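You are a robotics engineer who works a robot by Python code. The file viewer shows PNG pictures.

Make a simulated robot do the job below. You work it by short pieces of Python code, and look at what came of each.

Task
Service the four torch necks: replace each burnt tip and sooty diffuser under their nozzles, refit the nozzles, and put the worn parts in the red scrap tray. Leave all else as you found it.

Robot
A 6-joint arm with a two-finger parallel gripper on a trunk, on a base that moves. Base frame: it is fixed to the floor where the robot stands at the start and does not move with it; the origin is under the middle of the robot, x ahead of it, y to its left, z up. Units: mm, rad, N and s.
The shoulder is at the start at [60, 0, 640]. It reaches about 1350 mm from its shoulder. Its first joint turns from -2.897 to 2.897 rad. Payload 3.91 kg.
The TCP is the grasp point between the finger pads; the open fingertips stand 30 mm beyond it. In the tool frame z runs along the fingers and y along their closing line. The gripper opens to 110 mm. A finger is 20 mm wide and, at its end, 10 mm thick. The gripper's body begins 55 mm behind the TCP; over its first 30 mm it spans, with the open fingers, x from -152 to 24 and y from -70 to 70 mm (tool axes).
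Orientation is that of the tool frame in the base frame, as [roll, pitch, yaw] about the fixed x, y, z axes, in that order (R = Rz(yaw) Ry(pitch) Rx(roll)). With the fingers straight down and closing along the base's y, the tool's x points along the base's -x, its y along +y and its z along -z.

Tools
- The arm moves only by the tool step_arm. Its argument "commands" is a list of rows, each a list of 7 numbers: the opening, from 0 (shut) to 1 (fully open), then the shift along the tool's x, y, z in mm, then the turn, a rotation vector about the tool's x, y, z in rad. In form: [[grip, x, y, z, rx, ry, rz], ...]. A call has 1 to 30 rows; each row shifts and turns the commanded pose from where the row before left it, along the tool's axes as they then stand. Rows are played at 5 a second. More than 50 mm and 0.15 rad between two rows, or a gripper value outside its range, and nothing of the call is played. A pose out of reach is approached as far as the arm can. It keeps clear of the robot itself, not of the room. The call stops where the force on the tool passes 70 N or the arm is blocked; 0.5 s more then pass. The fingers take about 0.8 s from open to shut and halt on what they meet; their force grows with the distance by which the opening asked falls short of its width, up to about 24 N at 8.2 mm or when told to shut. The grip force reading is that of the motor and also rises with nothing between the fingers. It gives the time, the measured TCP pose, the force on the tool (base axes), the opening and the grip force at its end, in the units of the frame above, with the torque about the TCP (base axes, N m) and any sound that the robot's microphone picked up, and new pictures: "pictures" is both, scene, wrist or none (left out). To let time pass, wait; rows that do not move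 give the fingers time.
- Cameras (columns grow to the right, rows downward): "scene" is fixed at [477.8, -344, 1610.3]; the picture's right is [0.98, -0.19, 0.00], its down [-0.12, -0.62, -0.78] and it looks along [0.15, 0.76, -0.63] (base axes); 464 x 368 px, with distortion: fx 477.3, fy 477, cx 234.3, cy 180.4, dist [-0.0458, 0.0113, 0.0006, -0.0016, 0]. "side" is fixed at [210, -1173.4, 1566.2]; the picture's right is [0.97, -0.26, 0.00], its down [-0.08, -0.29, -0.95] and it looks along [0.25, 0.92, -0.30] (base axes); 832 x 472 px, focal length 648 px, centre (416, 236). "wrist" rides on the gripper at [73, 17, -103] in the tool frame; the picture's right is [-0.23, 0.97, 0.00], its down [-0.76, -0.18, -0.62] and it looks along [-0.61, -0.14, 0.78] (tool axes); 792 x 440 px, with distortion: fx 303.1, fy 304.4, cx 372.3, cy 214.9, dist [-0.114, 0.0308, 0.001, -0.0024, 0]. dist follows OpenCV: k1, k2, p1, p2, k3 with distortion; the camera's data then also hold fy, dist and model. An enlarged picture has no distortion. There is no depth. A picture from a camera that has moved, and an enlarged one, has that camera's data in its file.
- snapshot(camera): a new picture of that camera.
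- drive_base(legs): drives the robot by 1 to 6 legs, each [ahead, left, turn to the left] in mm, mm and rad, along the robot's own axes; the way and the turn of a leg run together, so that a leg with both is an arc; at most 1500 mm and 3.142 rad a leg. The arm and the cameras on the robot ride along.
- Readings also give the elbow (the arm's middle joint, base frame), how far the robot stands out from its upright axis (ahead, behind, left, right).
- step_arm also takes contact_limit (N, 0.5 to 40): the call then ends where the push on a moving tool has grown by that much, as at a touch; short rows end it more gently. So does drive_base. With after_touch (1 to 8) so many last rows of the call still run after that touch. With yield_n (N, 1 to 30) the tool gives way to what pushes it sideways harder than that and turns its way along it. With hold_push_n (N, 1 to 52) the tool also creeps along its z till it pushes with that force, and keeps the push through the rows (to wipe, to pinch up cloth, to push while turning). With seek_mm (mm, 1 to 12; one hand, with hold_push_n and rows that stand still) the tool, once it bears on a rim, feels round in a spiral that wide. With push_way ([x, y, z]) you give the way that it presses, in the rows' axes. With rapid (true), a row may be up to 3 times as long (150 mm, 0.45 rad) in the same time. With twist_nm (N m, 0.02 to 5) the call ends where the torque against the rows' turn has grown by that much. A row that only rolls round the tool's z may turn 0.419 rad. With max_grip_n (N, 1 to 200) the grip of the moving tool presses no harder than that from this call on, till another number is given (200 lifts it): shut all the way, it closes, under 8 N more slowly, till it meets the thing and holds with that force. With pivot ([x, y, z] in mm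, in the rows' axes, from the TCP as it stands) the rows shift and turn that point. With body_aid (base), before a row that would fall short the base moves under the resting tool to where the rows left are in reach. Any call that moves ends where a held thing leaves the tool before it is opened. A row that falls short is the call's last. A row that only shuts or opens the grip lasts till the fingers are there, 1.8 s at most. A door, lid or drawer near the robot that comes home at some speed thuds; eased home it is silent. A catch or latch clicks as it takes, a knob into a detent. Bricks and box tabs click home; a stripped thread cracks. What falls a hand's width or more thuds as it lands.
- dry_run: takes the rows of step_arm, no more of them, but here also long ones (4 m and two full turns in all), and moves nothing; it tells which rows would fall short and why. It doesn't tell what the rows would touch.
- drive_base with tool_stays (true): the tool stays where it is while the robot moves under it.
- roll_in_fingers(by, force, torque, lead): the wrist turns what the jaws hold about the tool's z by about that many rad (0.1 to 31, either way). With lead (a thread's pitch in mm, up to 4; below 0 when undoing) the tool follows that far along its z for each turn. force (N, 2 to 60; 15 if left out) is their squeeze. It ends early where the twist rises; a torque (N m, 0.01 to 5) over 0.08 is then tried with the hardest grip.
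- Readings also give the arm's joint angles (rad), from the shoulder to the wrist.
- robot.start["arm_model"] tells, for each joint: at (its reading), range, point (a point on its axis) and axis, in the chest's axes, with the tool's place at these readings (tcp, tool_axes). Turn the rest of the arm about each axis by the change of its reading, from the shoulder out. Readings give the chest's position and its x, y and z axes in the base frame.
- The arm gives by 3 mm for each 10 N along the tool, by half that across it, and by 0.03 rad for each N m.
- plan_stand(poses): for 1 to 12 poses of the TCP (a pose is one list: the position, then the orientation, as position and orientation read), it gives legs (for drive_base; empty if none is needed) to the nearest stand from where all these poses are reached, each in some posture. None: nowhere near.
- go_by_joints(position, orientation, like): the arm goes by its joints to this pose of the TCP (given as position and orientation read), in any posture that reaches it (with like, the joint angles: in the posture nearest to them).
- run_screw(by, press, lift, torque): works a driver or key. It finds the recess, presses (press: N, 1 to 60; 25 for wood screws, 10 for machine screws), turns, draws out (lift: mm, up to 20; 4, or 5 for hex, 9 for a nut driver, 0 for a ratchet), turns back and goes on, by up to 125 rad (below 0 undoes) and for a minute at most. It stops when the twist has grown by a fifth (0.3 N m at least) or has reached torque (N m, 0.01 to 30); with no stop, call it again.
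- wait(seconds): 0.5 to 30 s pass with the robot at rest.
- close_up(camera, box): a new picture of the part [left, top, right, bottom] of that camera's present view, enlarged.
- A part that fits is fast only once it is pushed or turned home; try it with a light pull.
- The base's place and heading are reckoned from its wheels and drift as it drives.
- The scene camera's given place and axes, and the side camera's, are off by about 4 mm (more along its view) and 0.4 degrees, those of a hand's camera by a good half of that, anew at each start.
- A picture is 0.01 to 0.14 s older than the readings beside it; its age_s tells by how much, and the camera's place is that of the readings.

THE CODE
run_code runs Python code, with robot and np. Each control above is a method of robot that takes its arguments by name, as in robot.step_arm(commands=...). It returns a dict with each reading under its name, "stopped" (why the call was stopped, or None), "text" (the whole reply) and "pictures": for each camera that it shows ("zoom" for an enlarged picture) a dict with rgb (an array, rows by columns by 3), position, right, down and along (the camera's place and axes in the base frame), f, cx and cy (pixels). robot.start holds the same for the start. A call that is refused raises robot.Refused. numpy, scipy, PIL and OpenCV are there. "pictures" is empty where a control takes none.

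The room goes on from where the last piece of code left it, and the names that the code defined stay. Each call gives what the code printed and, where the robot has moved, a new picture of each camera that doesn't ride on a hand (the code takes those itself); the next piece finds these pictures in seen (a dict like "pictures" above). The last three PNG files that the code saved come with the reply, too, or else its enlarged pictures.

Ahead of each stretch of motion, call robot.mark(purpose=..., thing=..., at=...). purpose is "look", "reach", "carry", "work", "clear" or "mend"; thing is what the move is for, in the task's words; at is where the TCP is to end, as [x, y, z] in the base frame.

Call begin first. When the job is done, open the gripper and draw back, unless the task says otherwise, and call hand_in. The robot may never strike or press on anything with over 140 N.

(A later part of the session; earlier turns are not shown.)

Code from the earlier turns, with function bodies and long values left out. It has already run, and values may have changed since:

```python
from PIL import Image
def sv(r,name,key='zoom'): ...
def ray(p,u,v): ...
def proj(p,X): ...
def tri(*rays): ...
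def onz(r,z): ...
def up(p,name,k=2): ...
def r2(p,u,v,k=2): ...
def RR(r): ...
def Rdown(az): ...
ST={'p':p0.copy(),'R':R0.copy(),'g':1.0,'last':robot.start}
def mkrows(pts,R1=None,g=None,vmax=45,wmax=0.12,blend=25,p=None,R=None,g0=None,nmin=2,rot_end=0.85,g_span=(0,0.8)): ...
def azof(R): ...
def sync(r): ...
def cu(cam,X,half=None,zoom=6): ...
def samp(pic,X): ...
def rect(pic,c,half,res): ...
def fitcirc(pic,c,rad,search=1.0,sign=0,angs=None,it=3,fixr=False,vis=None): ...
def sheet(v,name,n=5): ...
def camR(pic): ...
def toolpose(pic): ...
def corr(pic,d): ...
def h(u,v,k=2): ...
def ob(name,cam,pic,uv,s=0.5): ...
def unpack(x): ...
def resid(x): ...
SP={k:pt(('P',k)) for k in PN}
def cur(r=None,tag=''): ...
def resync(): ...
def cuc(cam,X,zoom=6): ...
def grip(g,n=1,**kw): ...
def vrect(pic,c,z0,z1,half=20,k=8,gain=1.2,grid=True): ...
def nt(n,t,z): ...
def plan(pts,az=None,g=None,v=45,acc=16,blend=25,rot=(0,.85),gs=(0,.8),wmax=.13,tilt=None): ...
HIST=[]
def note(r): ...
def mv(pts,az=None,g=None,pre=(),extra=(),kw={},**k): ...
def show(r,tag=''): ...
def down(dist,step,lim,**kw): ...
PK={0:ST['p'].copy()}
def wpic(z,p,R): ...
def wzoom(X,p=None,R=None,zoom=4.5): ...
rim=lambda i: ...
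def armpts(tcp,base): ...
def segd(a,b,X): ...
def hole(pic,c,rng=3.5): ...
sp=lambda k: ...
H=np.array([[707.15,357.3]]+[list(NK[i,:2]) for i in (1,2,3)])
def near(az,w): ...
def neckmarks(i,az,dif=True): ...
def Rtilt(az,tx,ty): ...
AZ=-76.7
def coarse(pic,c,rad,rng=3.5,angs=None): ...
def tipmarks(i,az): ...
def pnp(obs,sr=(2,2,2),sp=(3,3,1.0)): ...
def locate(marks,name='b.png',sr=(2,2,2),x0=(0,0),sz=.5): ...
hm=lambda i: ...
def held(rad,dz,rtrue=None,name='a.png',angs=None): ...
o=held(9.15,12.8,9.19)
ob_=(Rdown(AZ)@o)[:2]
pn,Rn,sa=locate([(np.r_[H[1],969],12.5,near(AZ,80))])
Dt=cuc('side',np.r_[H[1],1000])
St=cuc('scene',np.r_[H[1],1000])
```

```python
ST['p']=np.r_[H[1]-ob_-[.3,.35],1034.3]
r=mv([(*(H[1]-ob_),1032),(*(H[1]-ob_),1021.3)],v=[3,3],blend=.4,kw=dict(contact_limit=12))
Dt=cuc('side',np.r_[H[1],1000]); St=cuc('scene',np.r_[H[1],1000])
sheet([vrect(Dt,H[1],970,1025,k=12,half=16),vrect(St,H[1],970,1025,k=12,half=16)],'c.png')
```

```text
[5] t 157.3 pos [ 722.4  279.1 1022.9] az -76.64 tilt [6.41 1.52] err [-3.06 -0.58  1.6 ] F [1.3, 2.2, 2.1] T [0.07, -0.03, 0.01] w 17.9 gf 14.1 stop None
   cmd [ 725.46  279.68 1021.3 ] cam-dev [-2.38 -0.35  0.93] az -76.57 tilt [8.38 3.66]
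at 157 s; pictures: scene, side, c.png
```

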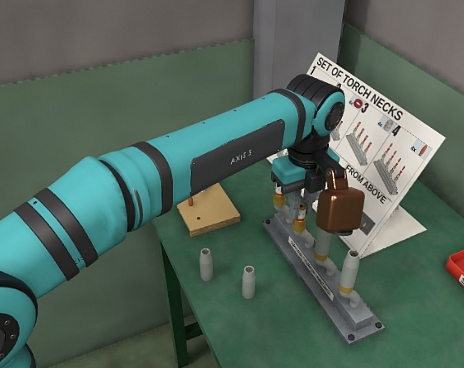

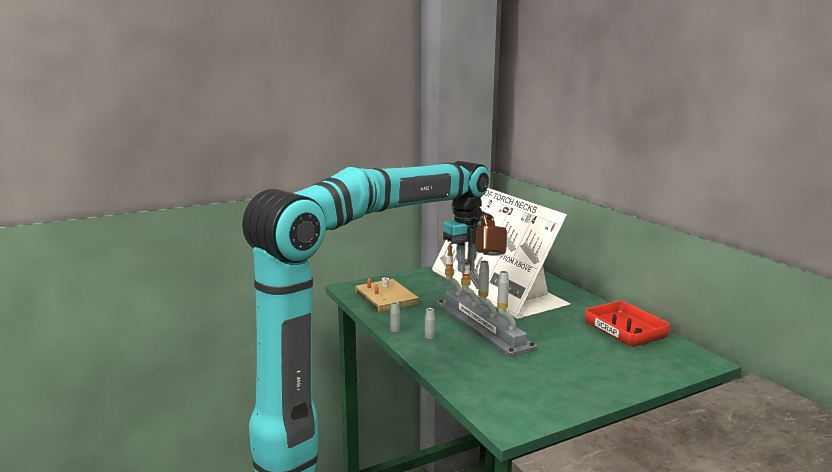

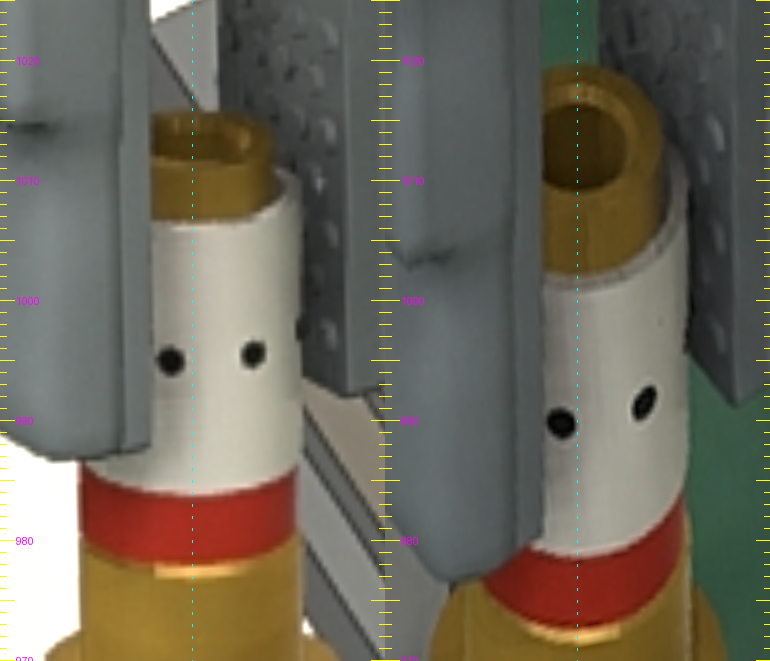

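```python
ST['p']=np.r_[H[1]-ob_-[.2,.3],1021.8]; ST['R']=Rtilt(-76.6,4.5,1.5)
robot.mark(purpose='clear',thing='new diffuser on torch neck 2',at=[*map(float,H[1]),1090])
r=grip(30/110)
T=SP['tipB']
robot.mark(purpose='reach',thing='new tip',at=[*map(float,T[:2]),904])
r=mv([(*H[1],1100),(*T[:2],1100),(*T[:2],953),(*T[:2],938)],az=AZ,g=24/110,gs=(.3,.8),v=[30,46,40,10],blend=[28,80,3],kw=dict(pictures='wrist'))
up(r['pictures']['wrist'],'c.png',1)
pn,Rn,sa=locate([sp('tipB'),sp('difA'),sp('tipA')])
```

```text
grip t 157.8 pos [ 722.4  279.1 1022.4] az -76.64 tilt [6.41 1.52] err [-2.86 -0.28  0.6 ] F [0.3, -0.5, 0.3] T [0.0, -0.01, -0.02] w 29.6 gf 0.1 stop None
    ['mean force: [0.6, 1.08, 0.46]']
[16] t 161.5 pos [529.6 479.7 936.9] az -76.87 tilt [-4.54 -5.17] err [-4.18 -0.09 -1.1 ] F [0.0, 0.4, -0.9] T [-0.03, 0.0, -0.01] w 23.5 gf 0.1 stop None
   cmd [533.78 479.79 938.  ] cam-dev [-3.85  0.05  0.52] az -76.90 tilt [-2.53 -2.95]
  mark [1.97 1.55 0.  ] r 0.67 res 0.016
  mark [1.64 1.61 0.  ] r 9.17 res 0.013
  mark [1.72 1.44 0.  ] r 0.67 res 0.012
  offset [-1.85 -1.47 -0.44] dzprior -0.59 tilt [-2.11 -2.64] cost 2.8 resid [[0.14, -0.0], [-0.08, 0.05], [-0.05, -0.04]]
at 161 s; pictures: scene, side, c.png, b.png
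```

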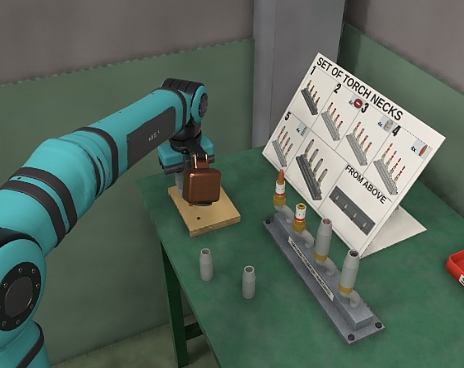

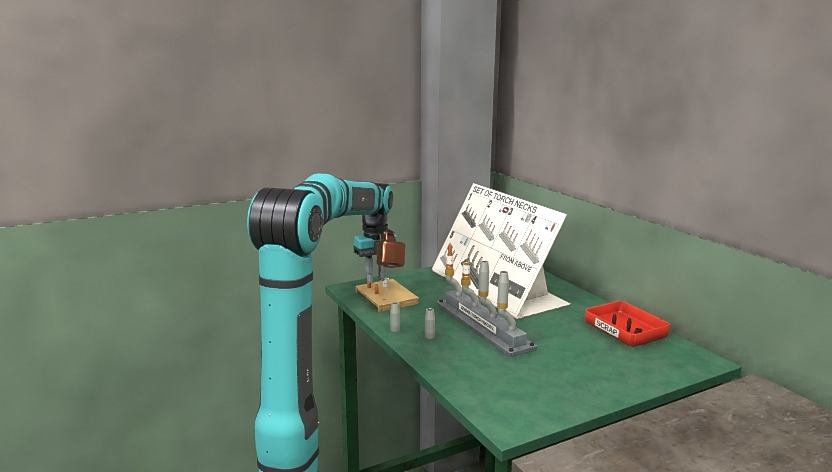

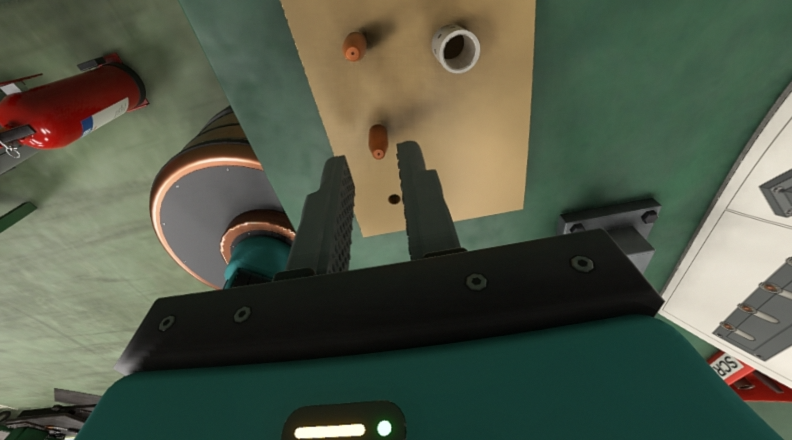

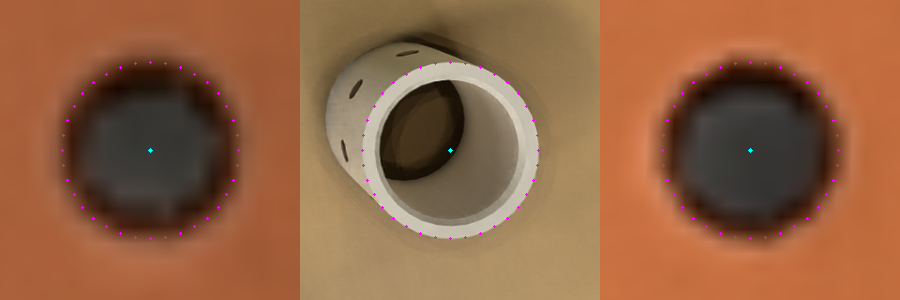

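```python
ST['p'],ST['R']=pn,Rn; T=sa[0]
r=mv([(*T[:2],928),(*T[:2],904.3)],az=AZ,v=[10,12],blend=4,g=19/110,extra=[[0,0,0,0,0,0,0]])
pg,Rg,_=locate([sp('difA'),sp('tipA')],name=None); dzt=pg[2]-897.09; print('tip top at',dzt)
o=held(.65,dzt); ob_=(Rdown(AZ)@o)[:2]
robot.mark(purpose='carry',thing='new tip',at=[*map(float,H[1]),1048])
A=H[1]-ob_-[0.15,1.5]
r=mv([(*T[:2],917),(*T[:2],1112),(*A,1112),(*A,1077),(*A,1063)],v=[7,42,45,25,8],blend=[1,70,28,2])
o=held(.65,dzt); ob_=(Rdown(AZ)@o)[:2]
pn,Rn,sa=locate([(np.r_[H[1],1013.6],7.0,near(AZ,100)),(np.r_[H[1],969],12.5,near(AZ,80))],x0=(0,1.5)); print('tip off',pn[:2]+ob_-H[1])
Dt=cuc('side',np.r_[H[1],1020]); St=cuc('scene',np.r_[H[1],1020])
sheet([vrect(Dt,H[1],995,1050,k=12,half=16),vrect(St,H[1],995,1050,k=12,half=16)],'c.png')
```

```text
[5] t 163.6 pos [531.  481.9 904.2] az -76.64 tilt [-5.39  2.83] err [-2.92  2.11 -0.1 ] F [-3.4, -0.2, 0.7] T [-0.01, 0.09, 0.02] w 9.3 gf 24.0 stop None
   cmd [533.92 479.79 904.3 ] cam-dev [-0.55  2.    0.4 ] az -76.58 tilt [-3.26  1.32]
  mark [-0.78 -0.75  0.  ] r 9.13 res 0.013
  mark [-0.46 -0.61  0.  ] r 0.67 res 0.008
  offset [0.61 0.79 0.33] dzprior -0.15 tilt [-2.82  1.84] cost 2.1 resid [[-0.05, -0.04], [0.05, 0.05]]
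tip top at 7.54104021468595
  held (tool frame) [-0.63  0.24  7.54] r 0.68 res 0.012
[18] t 167.6 pos [ 725.3  279.5 1062.5] az -76.24 tilt [-1.05  1.8 ] err [ 0.07  1.12 -0.5 ] F [0.4, 0.4, -0.1] T [-0.01, 0.01, 0.0] w 9.2 gf 23.6 stop None
   cmd [ 725.23  278.38 1063.  ] cam-dev [ 0.5   2.11 -0.6 ] az -76.43 tilt [0.2  1.39]
  held (tool frame) [-0.6   0.13  7.54] r 0.68 res 0.012
  mark [-2.8  2.3  0. ] r 7.65 res 0.014
  mark [-2.88  0.13  0.  ] r 12.49 res 0.020
  offset [ 2.82  0.14 -0.11] dzprior -0.85 tilt [-0.08  5.68] cost 57.8 resid [[0.02, 0.8], [-0.04, -1.08]]
tip off [ 2.55 -1.36]
at 168 s; pictures: scene, side, a.png, b.png, c.png
```

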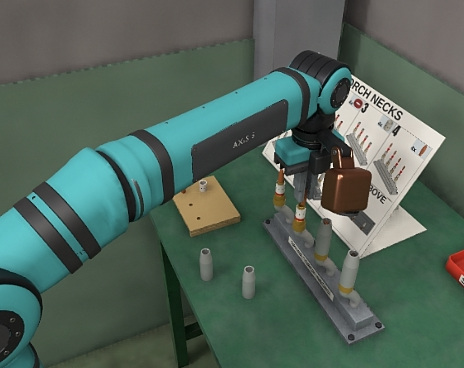

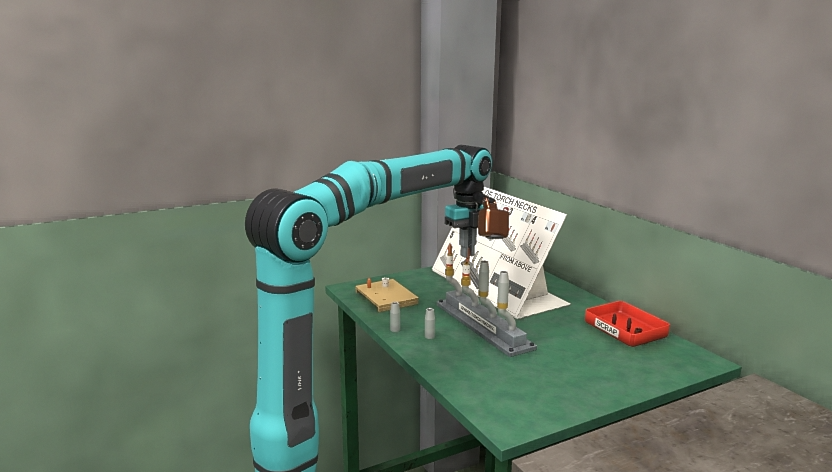

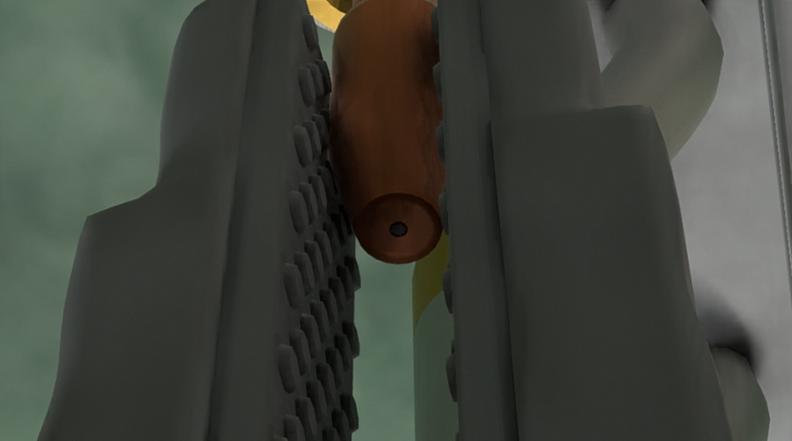

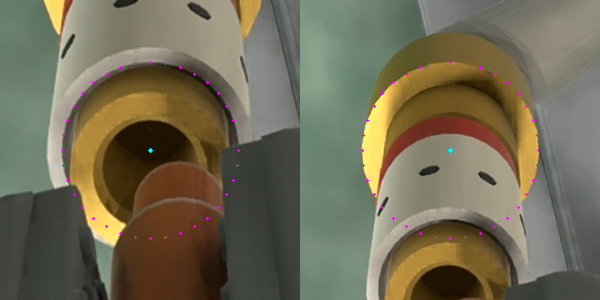

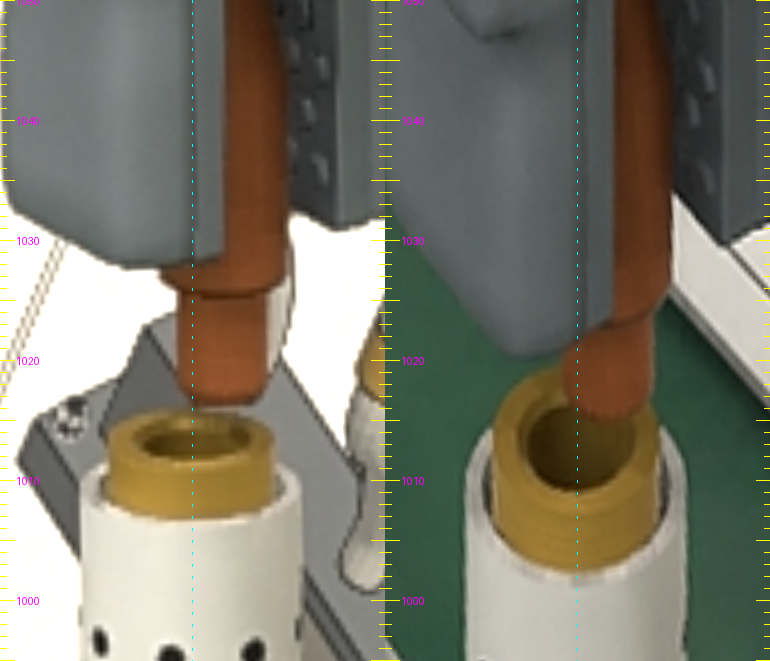

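```python
ST['p']=np.r_[H[1]-ob_+[2.73,-0.13],1062.0]; ST['R']=Rtilt(-76.4,0,1)
r=mv([(*(H[1]-ob_+[.3,0]),1059.6)],az=AZ,v=2)
col=lambda i:(np.r_[H[i],969],12.5,near(AZ,80))
pn,Rn,sa=locate([col(1)]); print('tip off',pn[:2]+ob_-H[1])
Dt=cuc('side',np.r_[H[1],1020]); St=cuc('scene',np.r_[H[1],1020])
sheet([vrect(Dt,H[1],995,1050,k=12,half=16),vrect(St,H[1],995,1050,k=12,half=16)],'c.png')
```

```text
[2] t 168.4 pos [ 721.5  280.1 1060. ] az -76.92 tilt [0.35 1.11] err [-4.3   0.23  0.4 ] F [-0.1, -0.3, -1.0] T [-0.04, 0.0, 0.0] w 9.2 gf 24.4 stop None
   cmd [ 725.8   279.87 1059.6 ] cam-dev [-3.11  0.83  1.91] az -76.91 tilt [2.02 2.53]
  mark [1.13 0.03 0.  ] r 12.47 res 0.025
  offset [-1.12 -0.03  0.86] dzprior 0.86 tilt [0.75 1.21] cost 0.1 resid [[0.0, 0.0]]
tip off [-0.82 -0.03]
at 168 s; pictures: scene, side, b.png, c.png
```

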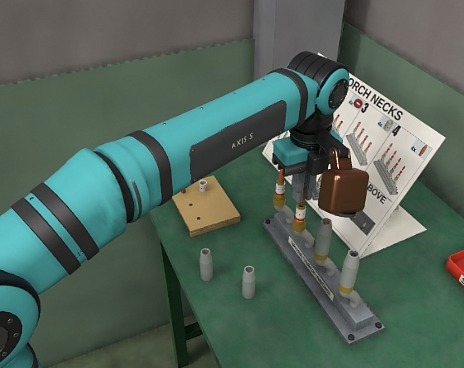

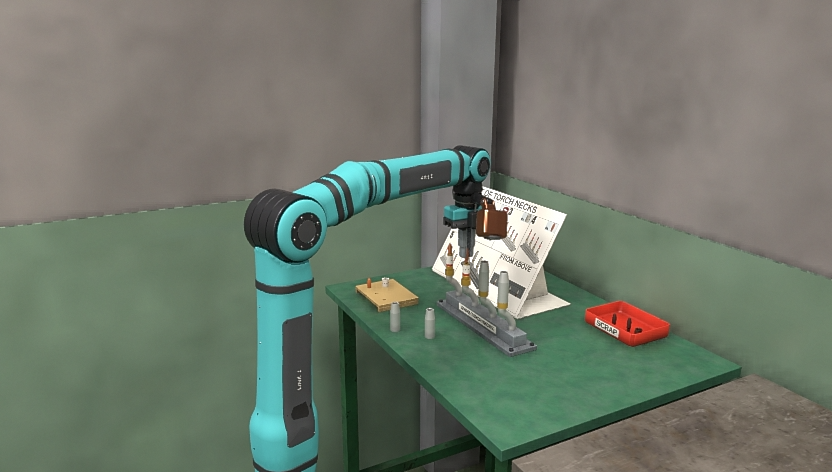

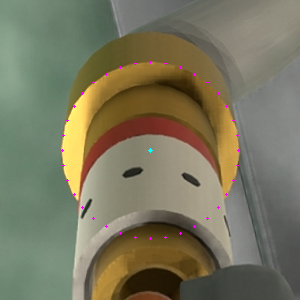

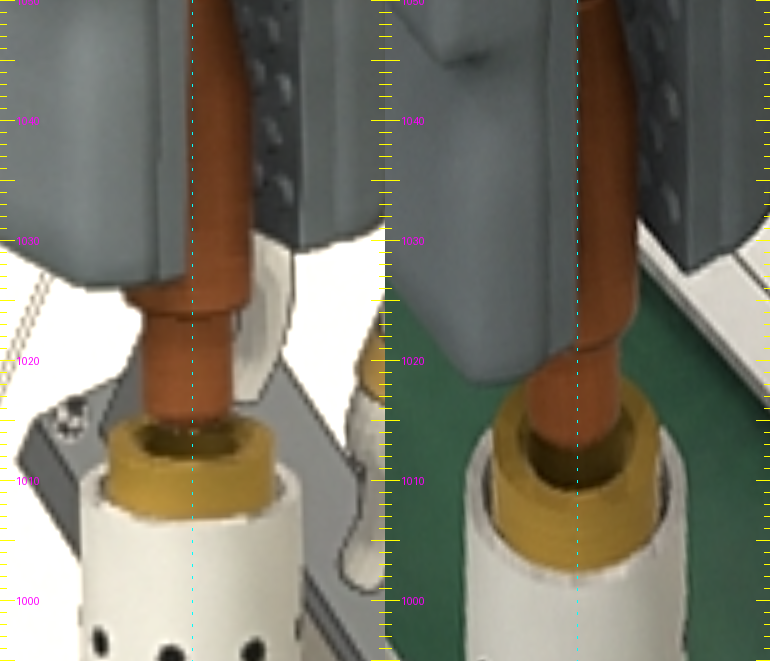

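```python
ST['p']=np.r_[H[1]-ob_+[-0.5,-0.2],1060.3]
r=mv([(*(H[1]-ob_),1059.3),(*(H[1]-ob_),1048.3)],v=[2,2.5],blend=.4,kw=dict(contact_limit=10))
Dt=cuc('side',np.r_[H[1],1020]); St=cuc('scene',np.r_[H[1],1020])
sheet([vrect(Dt,H[1],995,1050,k=12,half=16),vrect(St,H[1],995,1050,k=12,half=16)],'c.png')
```

```text
[6] t 170.1 pos [ 722.9  280.6 1048.5] az -76.81 tilt [-1.32 -1.34] err [-2.6   0.73  0.2 ] F [0.4, -2.5, -0.3] T [-0.06, 0.02, 0.02] w 9.2 gf 24.0 stop None
   cmd [ 725.5   279.87 1048.3 ] cam-dev [-2.    0.03  0.08] az -76.85 tilt [-1.48 -2.38]
at 170 s; pictures: scene, side, c.png
```

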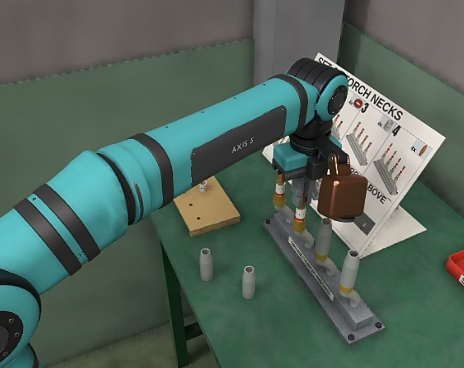

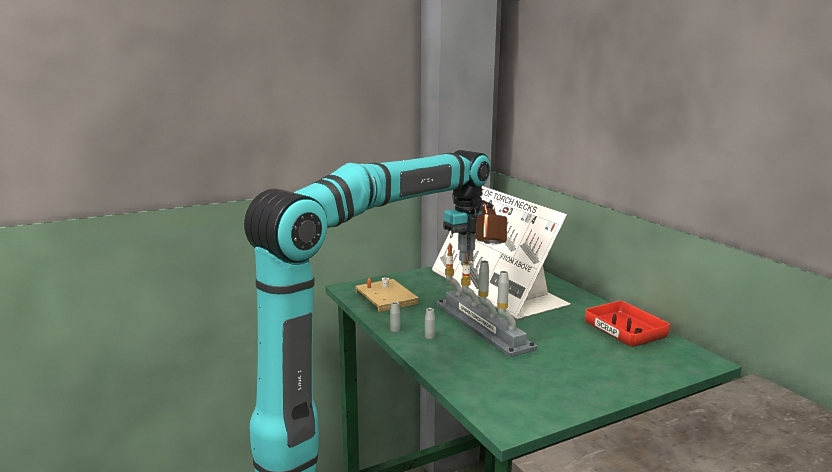

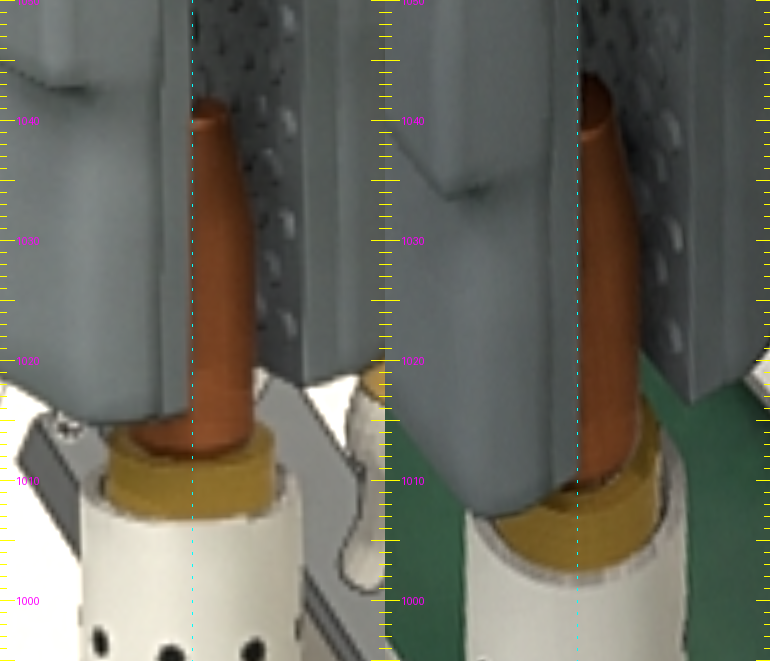

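```python
ST['p']=np.r_[H[1]-ob_+[0,.4],1048.3]; ST['R']=Rtilt(-76.8,-.7,-1)
robot.mark(purpose='clear',thing='new tip on torch neck 2',at=[*map(float,H[1]),1095])
r=grip(24/110)
ZP=923.5
def parked(i):
    X=np.r_[PK[i][:2],ZP]; z=cuc('scene',X); c=coarse(z,X,9.); c,rr,res=fitcirc(z,c,7.,search=.6,sign=1); print('parked',i,c,c-X,rr,res); return c
PN_={i:parked(i) for i in (0,1)}
T=PN_[1]
robot.mark(purpose='reach',thing='nozzle of torch neck 2',at=[*map(float,T[:2]),896])
r=mv([(*H[1],1100),(*T[:2],1100),(*T[:2],975),(*T[:2],962)],az=AZ,g=42/110,gs=(.2,.8),v=[30,46,40,10],blend=[24,70,3])
pn,Rn,sa=locate([(PN_[1],9.,None),(PN_[0],9.,None)])
Dt=cuc('side',np.r_[H[1],1020]); St=cuc('scene',np.r_[H[1],1020])
sheet([vrect(Dt,H[1],970,1050,k=10,half=16),vrect(St,H[1],970,1050,k=10,half=16),vrect(Dt,H[0],970,1050,k=10,half=16),vrect(St,H[0],970,1050,k=10,half=16)],'c.png')
```

```text
grip t 170.9 pos [ 722.9  281.8 1047.7] az -76.81 tilt [-2.3  -1.57] err [-2.6   1.53 -0.6 ] F [0.3, -0.7, 0.4] T [0.0, 0.0, -0.02] w 23.7 gf 0.0 stop None
    ['mean force: [0.31, -0.34, -0.14]']
parked 0 [541.13 280.49 923.5 ] [-0.47 -1.01  0.  ] 6.944241242819203 0.06314508140147945
parked 1 [614.9 221.2 923.5] [-0.41 -1.32  0.  ] 6.967861029435602 0.05038402214823144
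[12] t 174.1 pos [610.6 222.5 962.6] az -76.98 tilt [-2.68  4.51] err [-4.3  1.3  0.6] F [0.2, 0.2, -0.3] T [0.02, -0.01, 0.01] w 41.6 gf 0.0 stop None
   cmd [614.9 221.2 962. ] cam-dev [-2.74  0.59  0.  ] az -77.01 tilt [-1.83  5.31]
  mark [1.09 1.52 0.  ] r 8.95 res 0.013
  mark [1.09 0.75 0.  ] r 8.94 res 0.014
  offset [-1.08 -0.98  0.58] dzprior 0.00 tilt [-1.02  2.88] cost 6.0 resid [[0.04, 0.22], [-0.07, -0.11]]
at 174 s; pictures: scene, side, b.png, c.png
```

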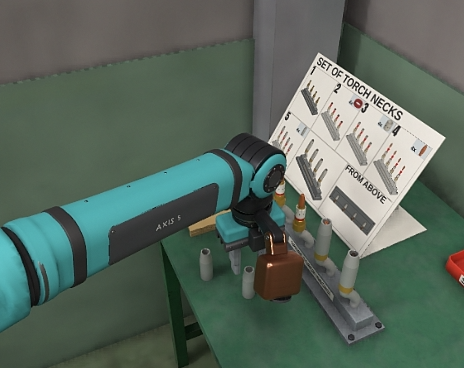

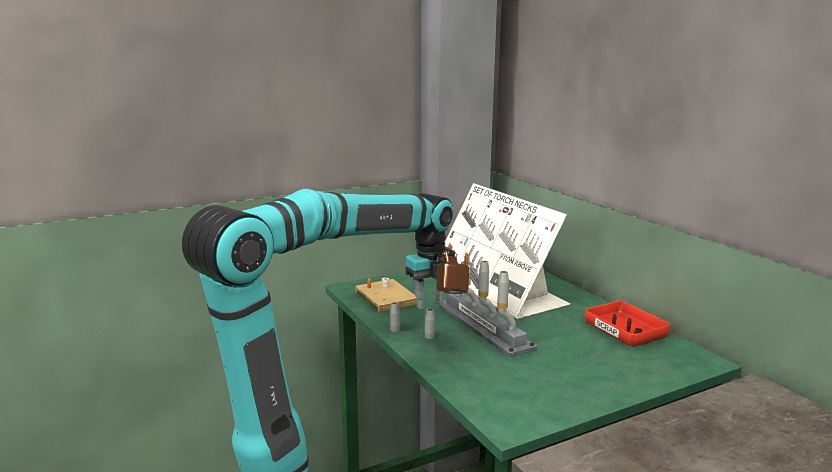

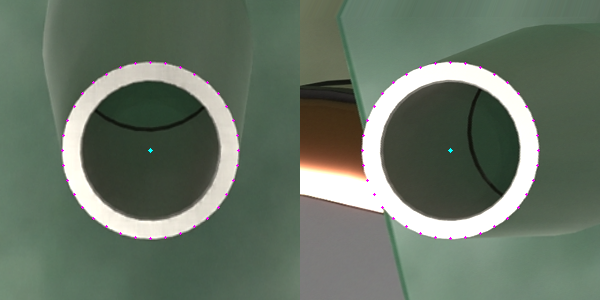

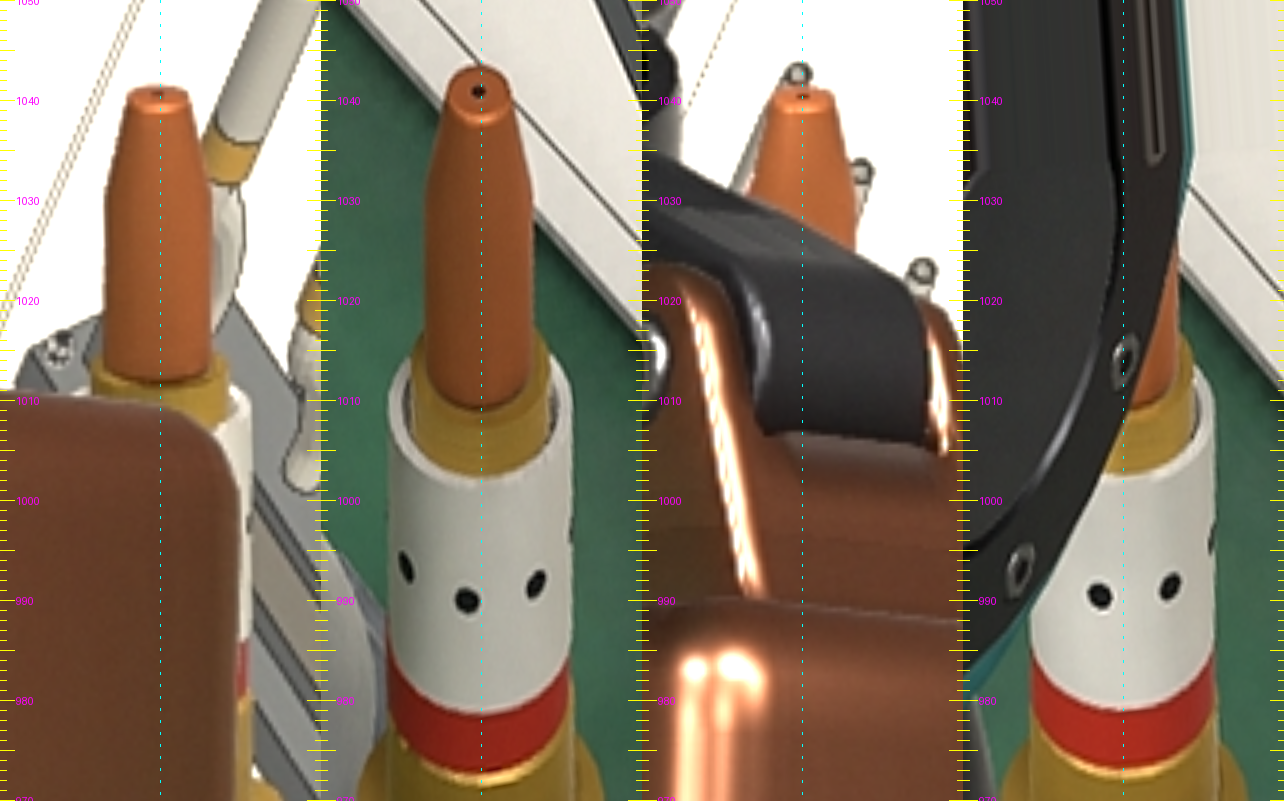

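```python
ST['p'],ST['R']=pn,Rn; T=sa[0]
r=mv([(*T[:2],945),(*T[:2],896.3)],az=AZ,v=[15,20],blend=4,g=32/110,gs=(.5,1),extra=[[0,0,0,0,0,0,0]])
o=held(9.,-27.3,9.01); ob_=(Rdown(AZ)@o)[:2]
robot.mark(purpose='carry',thing='nozzle of torch neck 2',at=[*map(float,H[1]),1015])
A=H[1]-ob_-[1,0.7]
r=mv([(*T[:2],1125),(*A,1125),(*A,1095),(*A,1066)],v=[42,45,22,10],blend=[60,24,2])
o=held(9.,-27.3,9.01); ob_=(Rdown(AZ)@o)[:2]
pn,Rn,sa=locate([col(1)]); print('nozzle off',pn[:2]+ob_-H[1])
Dt=cuc('side',np.r_[H[1],1020]); St=cuc('scene',np.r_[H[1],1020])
sheet([vrect(Dt,H[1],965,1045,k=10,half=18),vrect(St,H[1],965,1045,k=10,half=18)],'c.png')
```

```text
[6] t 176.3 pos [612.3 223.3 895.7] az -77.04 tilt [-0.8   0.84] err [-2.64  1.88 -0.6 ] F [-0.3, -0.7, -0.2] T [-0.03, -0.01, 0.03] w 24.6 gf 23.9 stop None
   cmd [614.94 221.42 896.3 ] cam-dev [-1.99  3.03  0.08] az -76.96 tilt [1.34 2.96]
  held (tool frame) [ -0.51   0.13 -26.82] r 8.95 res 0.016
[16] t 180.0 pos [ 722.7  281.4 1065.2] az -77.04 tilt [-2.75  0.39] err [-1.82  2.31 -0.8 ] F [-0.2, 0.2, -1.0] T [0.03, 0.04, -0.02] w 24.6 gf 23.8 stop None
   cmd [ 724.52  279.09 1066.  ] cam-dev [-0.22  1.81 -0.51] az -76.95 tilt [-1.18  1.5 ]
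  held (tool frame) [ -0.55   0.12 -26.77] r 8.95 res 0.022
  mark [-1.28 -1.69  0.  ] r 12.51 res 0.025
  offset [ 1.27  1.67 -0.97] dzprior -0.96 tilt [-1.26  0.7 ] cost 0.5 resid [[-0.01, -0.01]]
nozzle off [0.27 0.92]
at 180 s; pictures: scene, side, a.png, b.png, c.png
```

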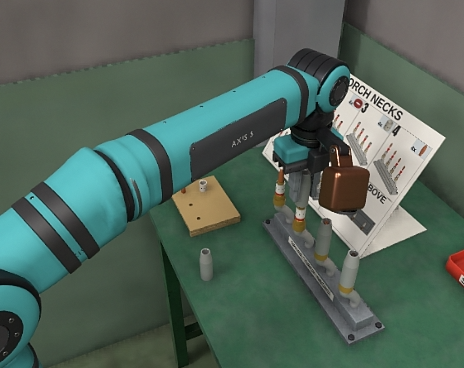

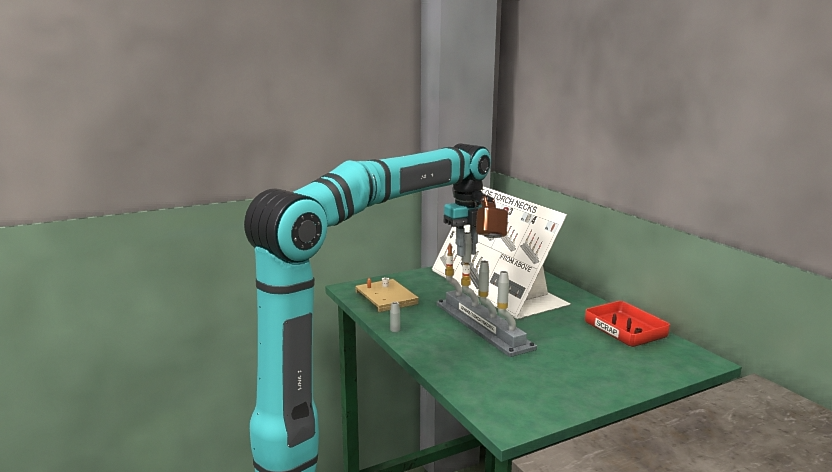

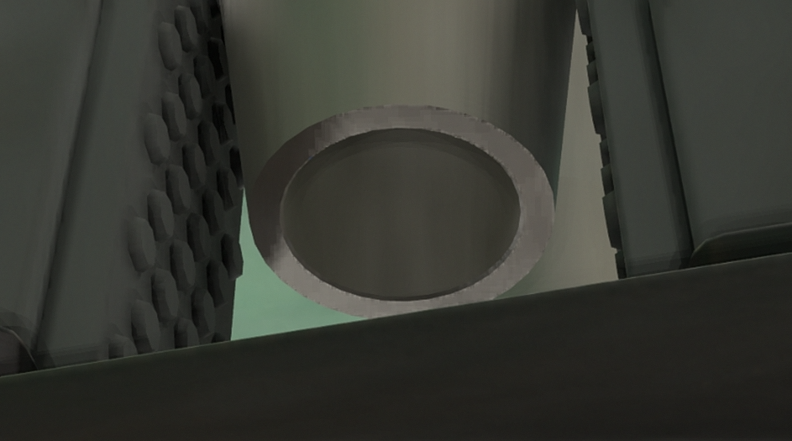

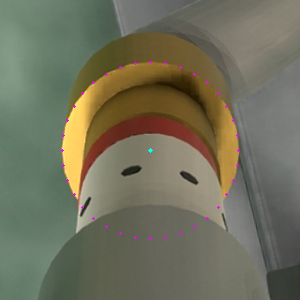

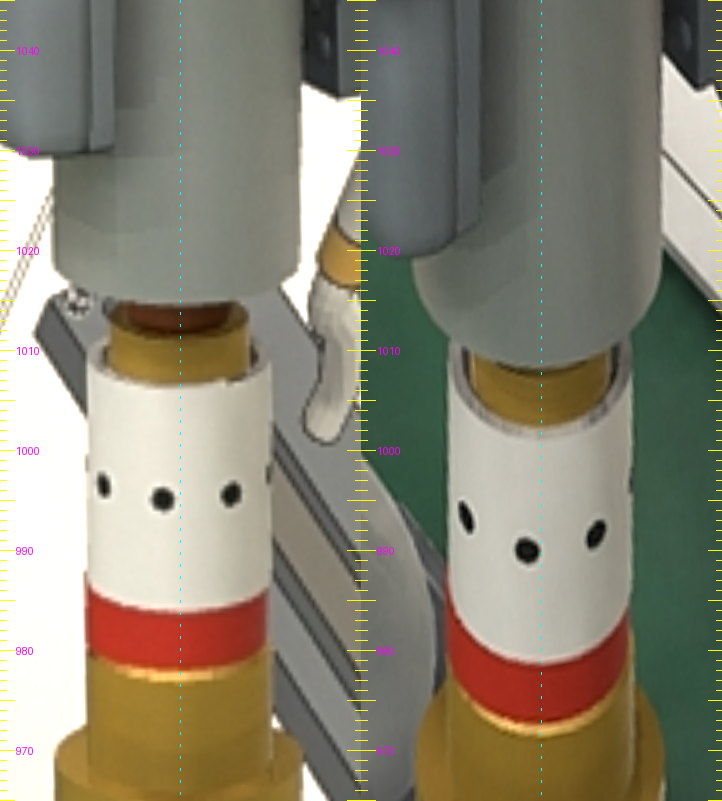

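```python
ST['p']=np.r_[H[1]-ob_+[0.1,0.6],1065.1]; ST['R']=Rtilt(-76.95,-1.2,.7)
r=mv([(*(H[1]-ob_),1061),(*(H[1]-ob_),1022),(*(H[1]-ob_),1014)],az=AZ,v=[3,5,2.5],blend=1,rot=(0,.2),kw=dict(contact_limit=12))
Dt=cuc('side',np.r_[H[1],1000]); St=cuc('scene',np.r_[H[1],1000])
sheet([vrect(Dt,H[1],945,1045,k=8,half=18),vrect(St,H[1],945,1045,k=8,half=18)],'c.png')
```

```text
[13] t 183.3 pos [ 724.1  280.4 1020.3] az -76.58 tilt [ 2.48 -3.52] err [-1.42  0.57  6.3 ] F [0.5, -1.6, -2.9] T [-0.04, 0.06, 0.02] w 24.6 gf 24.3 stop stopped in row 13: the force on the tool changed by as much as was asked; the commanded pose now lies on the row's line, as far along as the tool got
    ["stopped in row 13: the force on the tool changed by as much as was asked; the commanded pose now lies on the row's line, as far along as the tool got"]
   cmd [ 725.52  279.83 1014.  ] cam-dev [-1.98  1.16  6.6 ] az -76.43 tilt [ 4.28 -2.58]
at 183 s; pictures: scene, side, c.png
```

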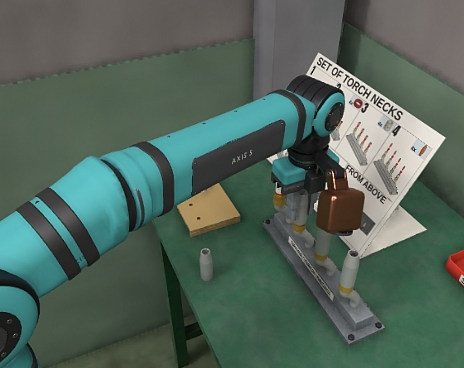

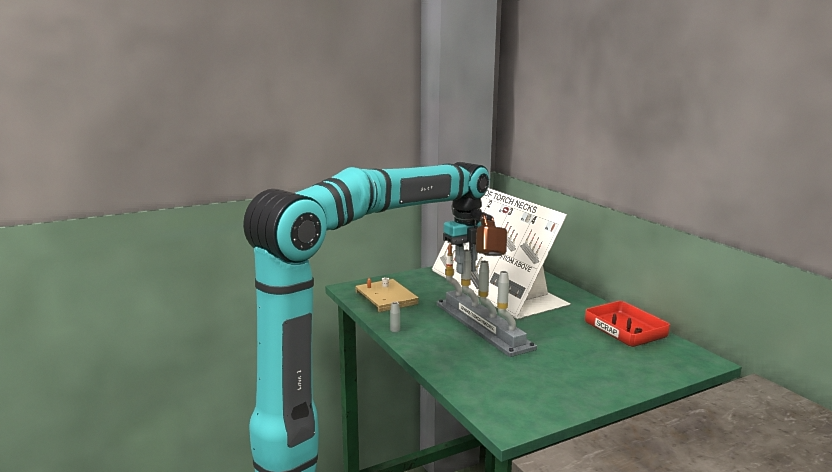

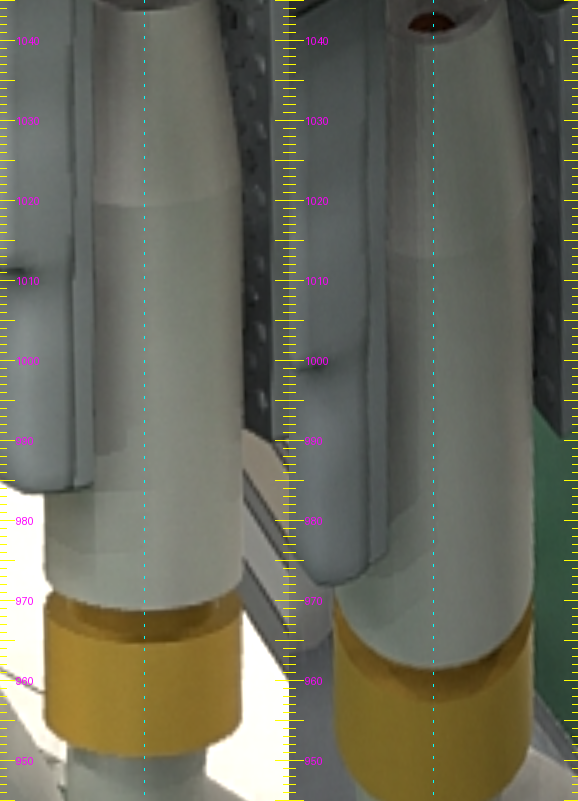

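```python
ST['p']=np.r_[H[1]-ob_,1019.3]
robot.mark(purpose='work',thing='nozzle of torch neck 2',at=[*map(float,H[1]),1015])
r=down(15,1.5,28)
Dt=cuc('side',np.r_[H[1],1000]); St=cuc('scene',np.r_[H[1],1000])
sheet([vrect(Dt,H[1],945,1045,k=8,half=18),vrect(St,H[1],945,1045,k=8,half=18)],'c.png')
```

```text
down t 185.7 pos [ 722.9  279.9 1013.7] az -76.52 tilt [ 4.93 -0.87] err [-2.62  0.07  9.4 ] F [2.6, 4.3, 18.2] T [-0.02, 0.14, 0.0] w 24.7 gf 24.2 stop None
    ['heard: snap']
   cmd [ 725.52  279.83 1004.3 ] cam-dev [-0.95  0.59  9.63] az -76.41 tilt [ 5.25 -0.35]
at 186 s; pictures: scene, side, c.png
```

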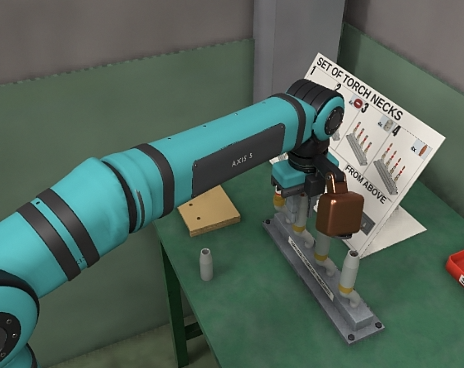

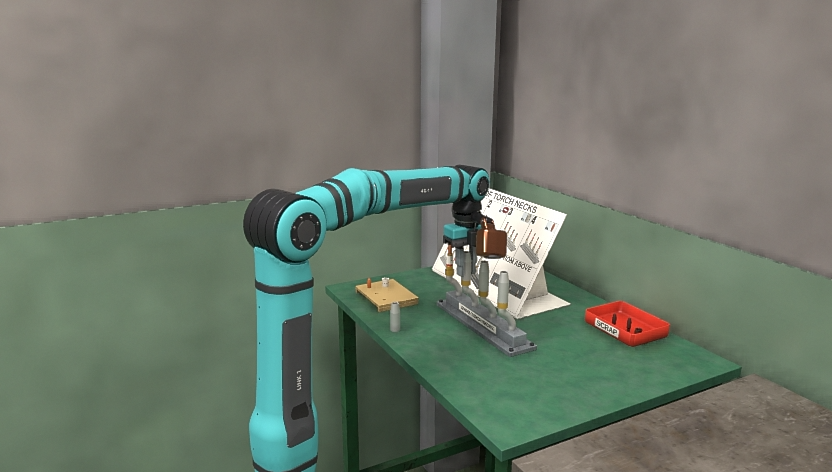

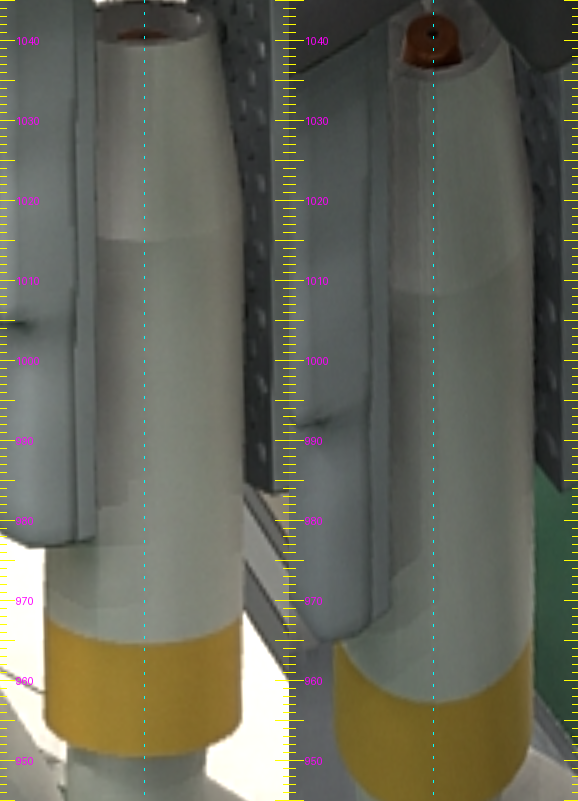

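```python
def release(i,lift):
    robot.mark(purpose='clear',thing='nozzle of torch neck %d'%(i+1),at=[*map(float,H[i]),1095])
    r=robot.step_arm(commands=[[0,0,0,-lift/2,0,0,0]]*2+[[42/110,0,0,0,0,0,0]]); ST['g']=42/110; ST['p']=ST['p']+[0,0,lift]; show(r); note(r); return r
r=release(1,7.5)
ST['p'][2]=(HIST[-1]['rd'][2]+HIST[-1]['cam'][2])/2-.3; ST['R']=Rtilt(-76.5,3,-1)
T=PN_[0]
robot.mark(purpose='reach',thing='nozzle of torch neck 1',at=[*map(float,T[:2]),896])
r=mv([(*H[1],1104),(*T[:2],1104),(*T[:2],975),(*T[:2],962)],az=AZ,v=[30,46,40,10],blend=[24,70,3])
pn,Rn,sa=locate([(PN_[0],9.,None)])
```

```text
t 186.5 pos [ 722.6  280.1 1013.9] az -76.52 tilt [ 5.4  -2.82] err [-2.92  0.27  2.1 ] F [0.7, -0.9, -0.3] T [0.0, -0.01, -0.01] w 41.7 gf 0.1 stop None
   cmd [ 725.52  279.83 1011.8 ] cam-dev [-1.23  0.85  2.33] az -76.41 tilt [ 5.38 -1.67]
[15] t 189.9 pos [536.8 280.6 962.7] az -76.58 tilt [-1.09 -2.31] err [-4.33  0.11  0.7 ] F [-0.1, -0.1, 0.1] T [0.0, -0.02, 0.01] w 41.7 gf 0.1 stop None
   cmd [541.13 280.49 962.  ] cam-dev [-2.93  1.13 -0.51] az -76.48 tilt [-0.32 -1.23]
  mark [1.96 1.07 0.  ] r 8.96 res 0.014
  offset [-1.95 -1.06 -0.19] dzprior -0.20 tilt [-0.5 -1.2] cost 0.6 resid [[0.0, 0.0]]
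at 190 s; pictures: scene, side, b.png
```

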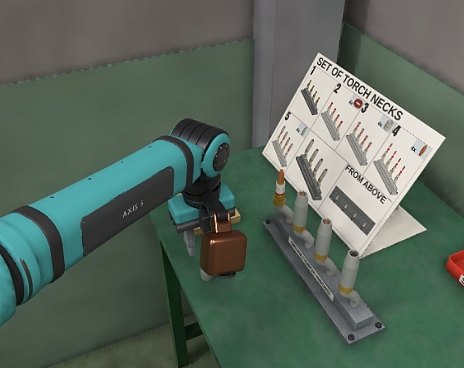

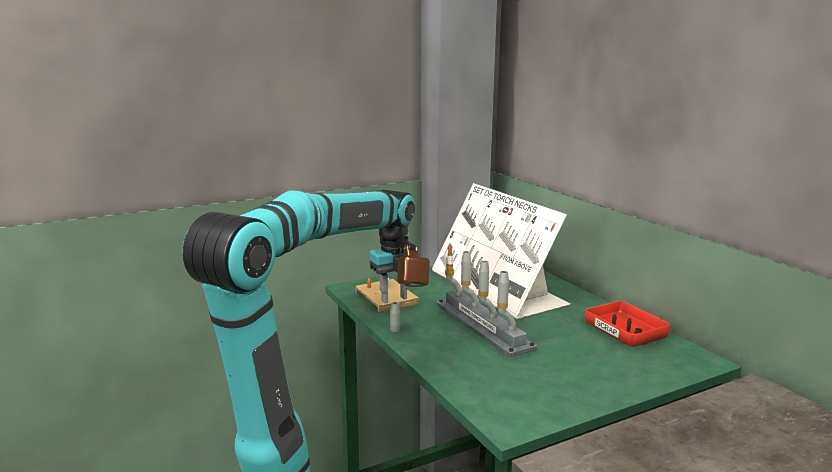

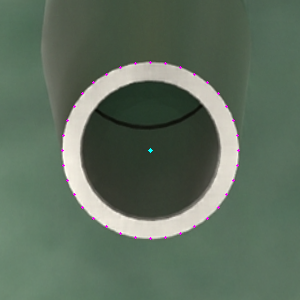

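```python
def fetch_nozzle(i,pn,Rn,T):
    ST['p'],ST['R']=pn,Rn
    r=mv([(*T[:2],945),(*T[:2],896.3)],az=AZ,v=[15,20],blend=4,g=32/110,gs=(.5,1),extra=[[0,0,0,0,0,0,0]])
    o=held(9.,-27.3,9.01); ob_=(Rdown(AZ)@o)[:2]
    robot.mark(purpose='carry',thing='nozzle of torch neck %d'%(i+1),at=[*map(float,H[i]),1015])
    A=H[i]-ob_-[1.3,1.2]
    r=mv([(*T[:2],1125),(*A,1125),(*A,1095),(*A,1067)],v=[42,45,22,10],blend=[60,24,2])
    o=held(9.,-27.3,9.01); ob_=(Rdown(AZ)@o)[:2]
    pn,Rn,sa=locate([col(i)]); print('nozzle off',pn[:2]+ob_-H[i])
    Dt=cuc('side',np.r_[H[i],1020]); St=cuc('scene',np.r_[H[i],1020])
    sheet([vrect(Dt,H[i],965,1045,k=10,half=18),vrect(St,H[i],965,1045,k=10,half=18)],'c.png')
    return pn,Rn,ob_
Dt=cuc('side',np.r_[H[0],1010]); St=cuc('scene',np.r_[H[0],1010])
sheet([vrect(Dt,H[0],965,1045,k=10,half=18),vrect(St,H[0],965,1045,k=10,half=18)],'d.png')
pn,Rn,ob_=fetch_nozzle(0,pn,Rn,sa[0])
Image.open('d.png').save('a.png')
```

```text
[6] t 191.7 pos [539.4 281.2 896.2] az -76.52 tilt [-3.49 -0.84] err [-1.74  0.71 -0.1 ] F [0.5, -0.6, -0.3] T [0.02, -0.01, 0.05] w 24.7 gf 23.8 stop None
   cmd [541.14 280.49 896.3 ] cam-dev [-2.28  0.73 -0.04] az -76.47 tilt [-3.84 -2.21]
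  held (tool frame) [  0.23  -0.02 -26.45] r 8.91 res 0.020
[17] t 195.5 pos [ 706.2  357.7 1066.2] az -76.41 tilt [-3.99 -3.02] err [ 0.28  1.82 -0.8 ] F [-1.4, -0.2, -0.8] T [-0.01, -0.01, 0.01] w 24.7 gf 24.1 stop None
   cmd [ 705.92  355.88 1067.  ] cam-dev [-0.11  1.88  0.44] az -76.47 tilt [-2.34 -1.82]
  held (tool frame) [  0.23  -0.02 -26.44] r 8.91 res 0.021
  mark [-2.28 -1.13  0.  ] r 12.48 res 0.025
  offset [ 2.26  1.12 -0.49] dzprior -0.48 tilt [-2.01 -1.57] cost 0.7 resid [[-0.01, -0.01]]
nozzle off [ 0.96 -0.08]
at 196 s; pictures: scene, side, b.png, c.png, a.png
```

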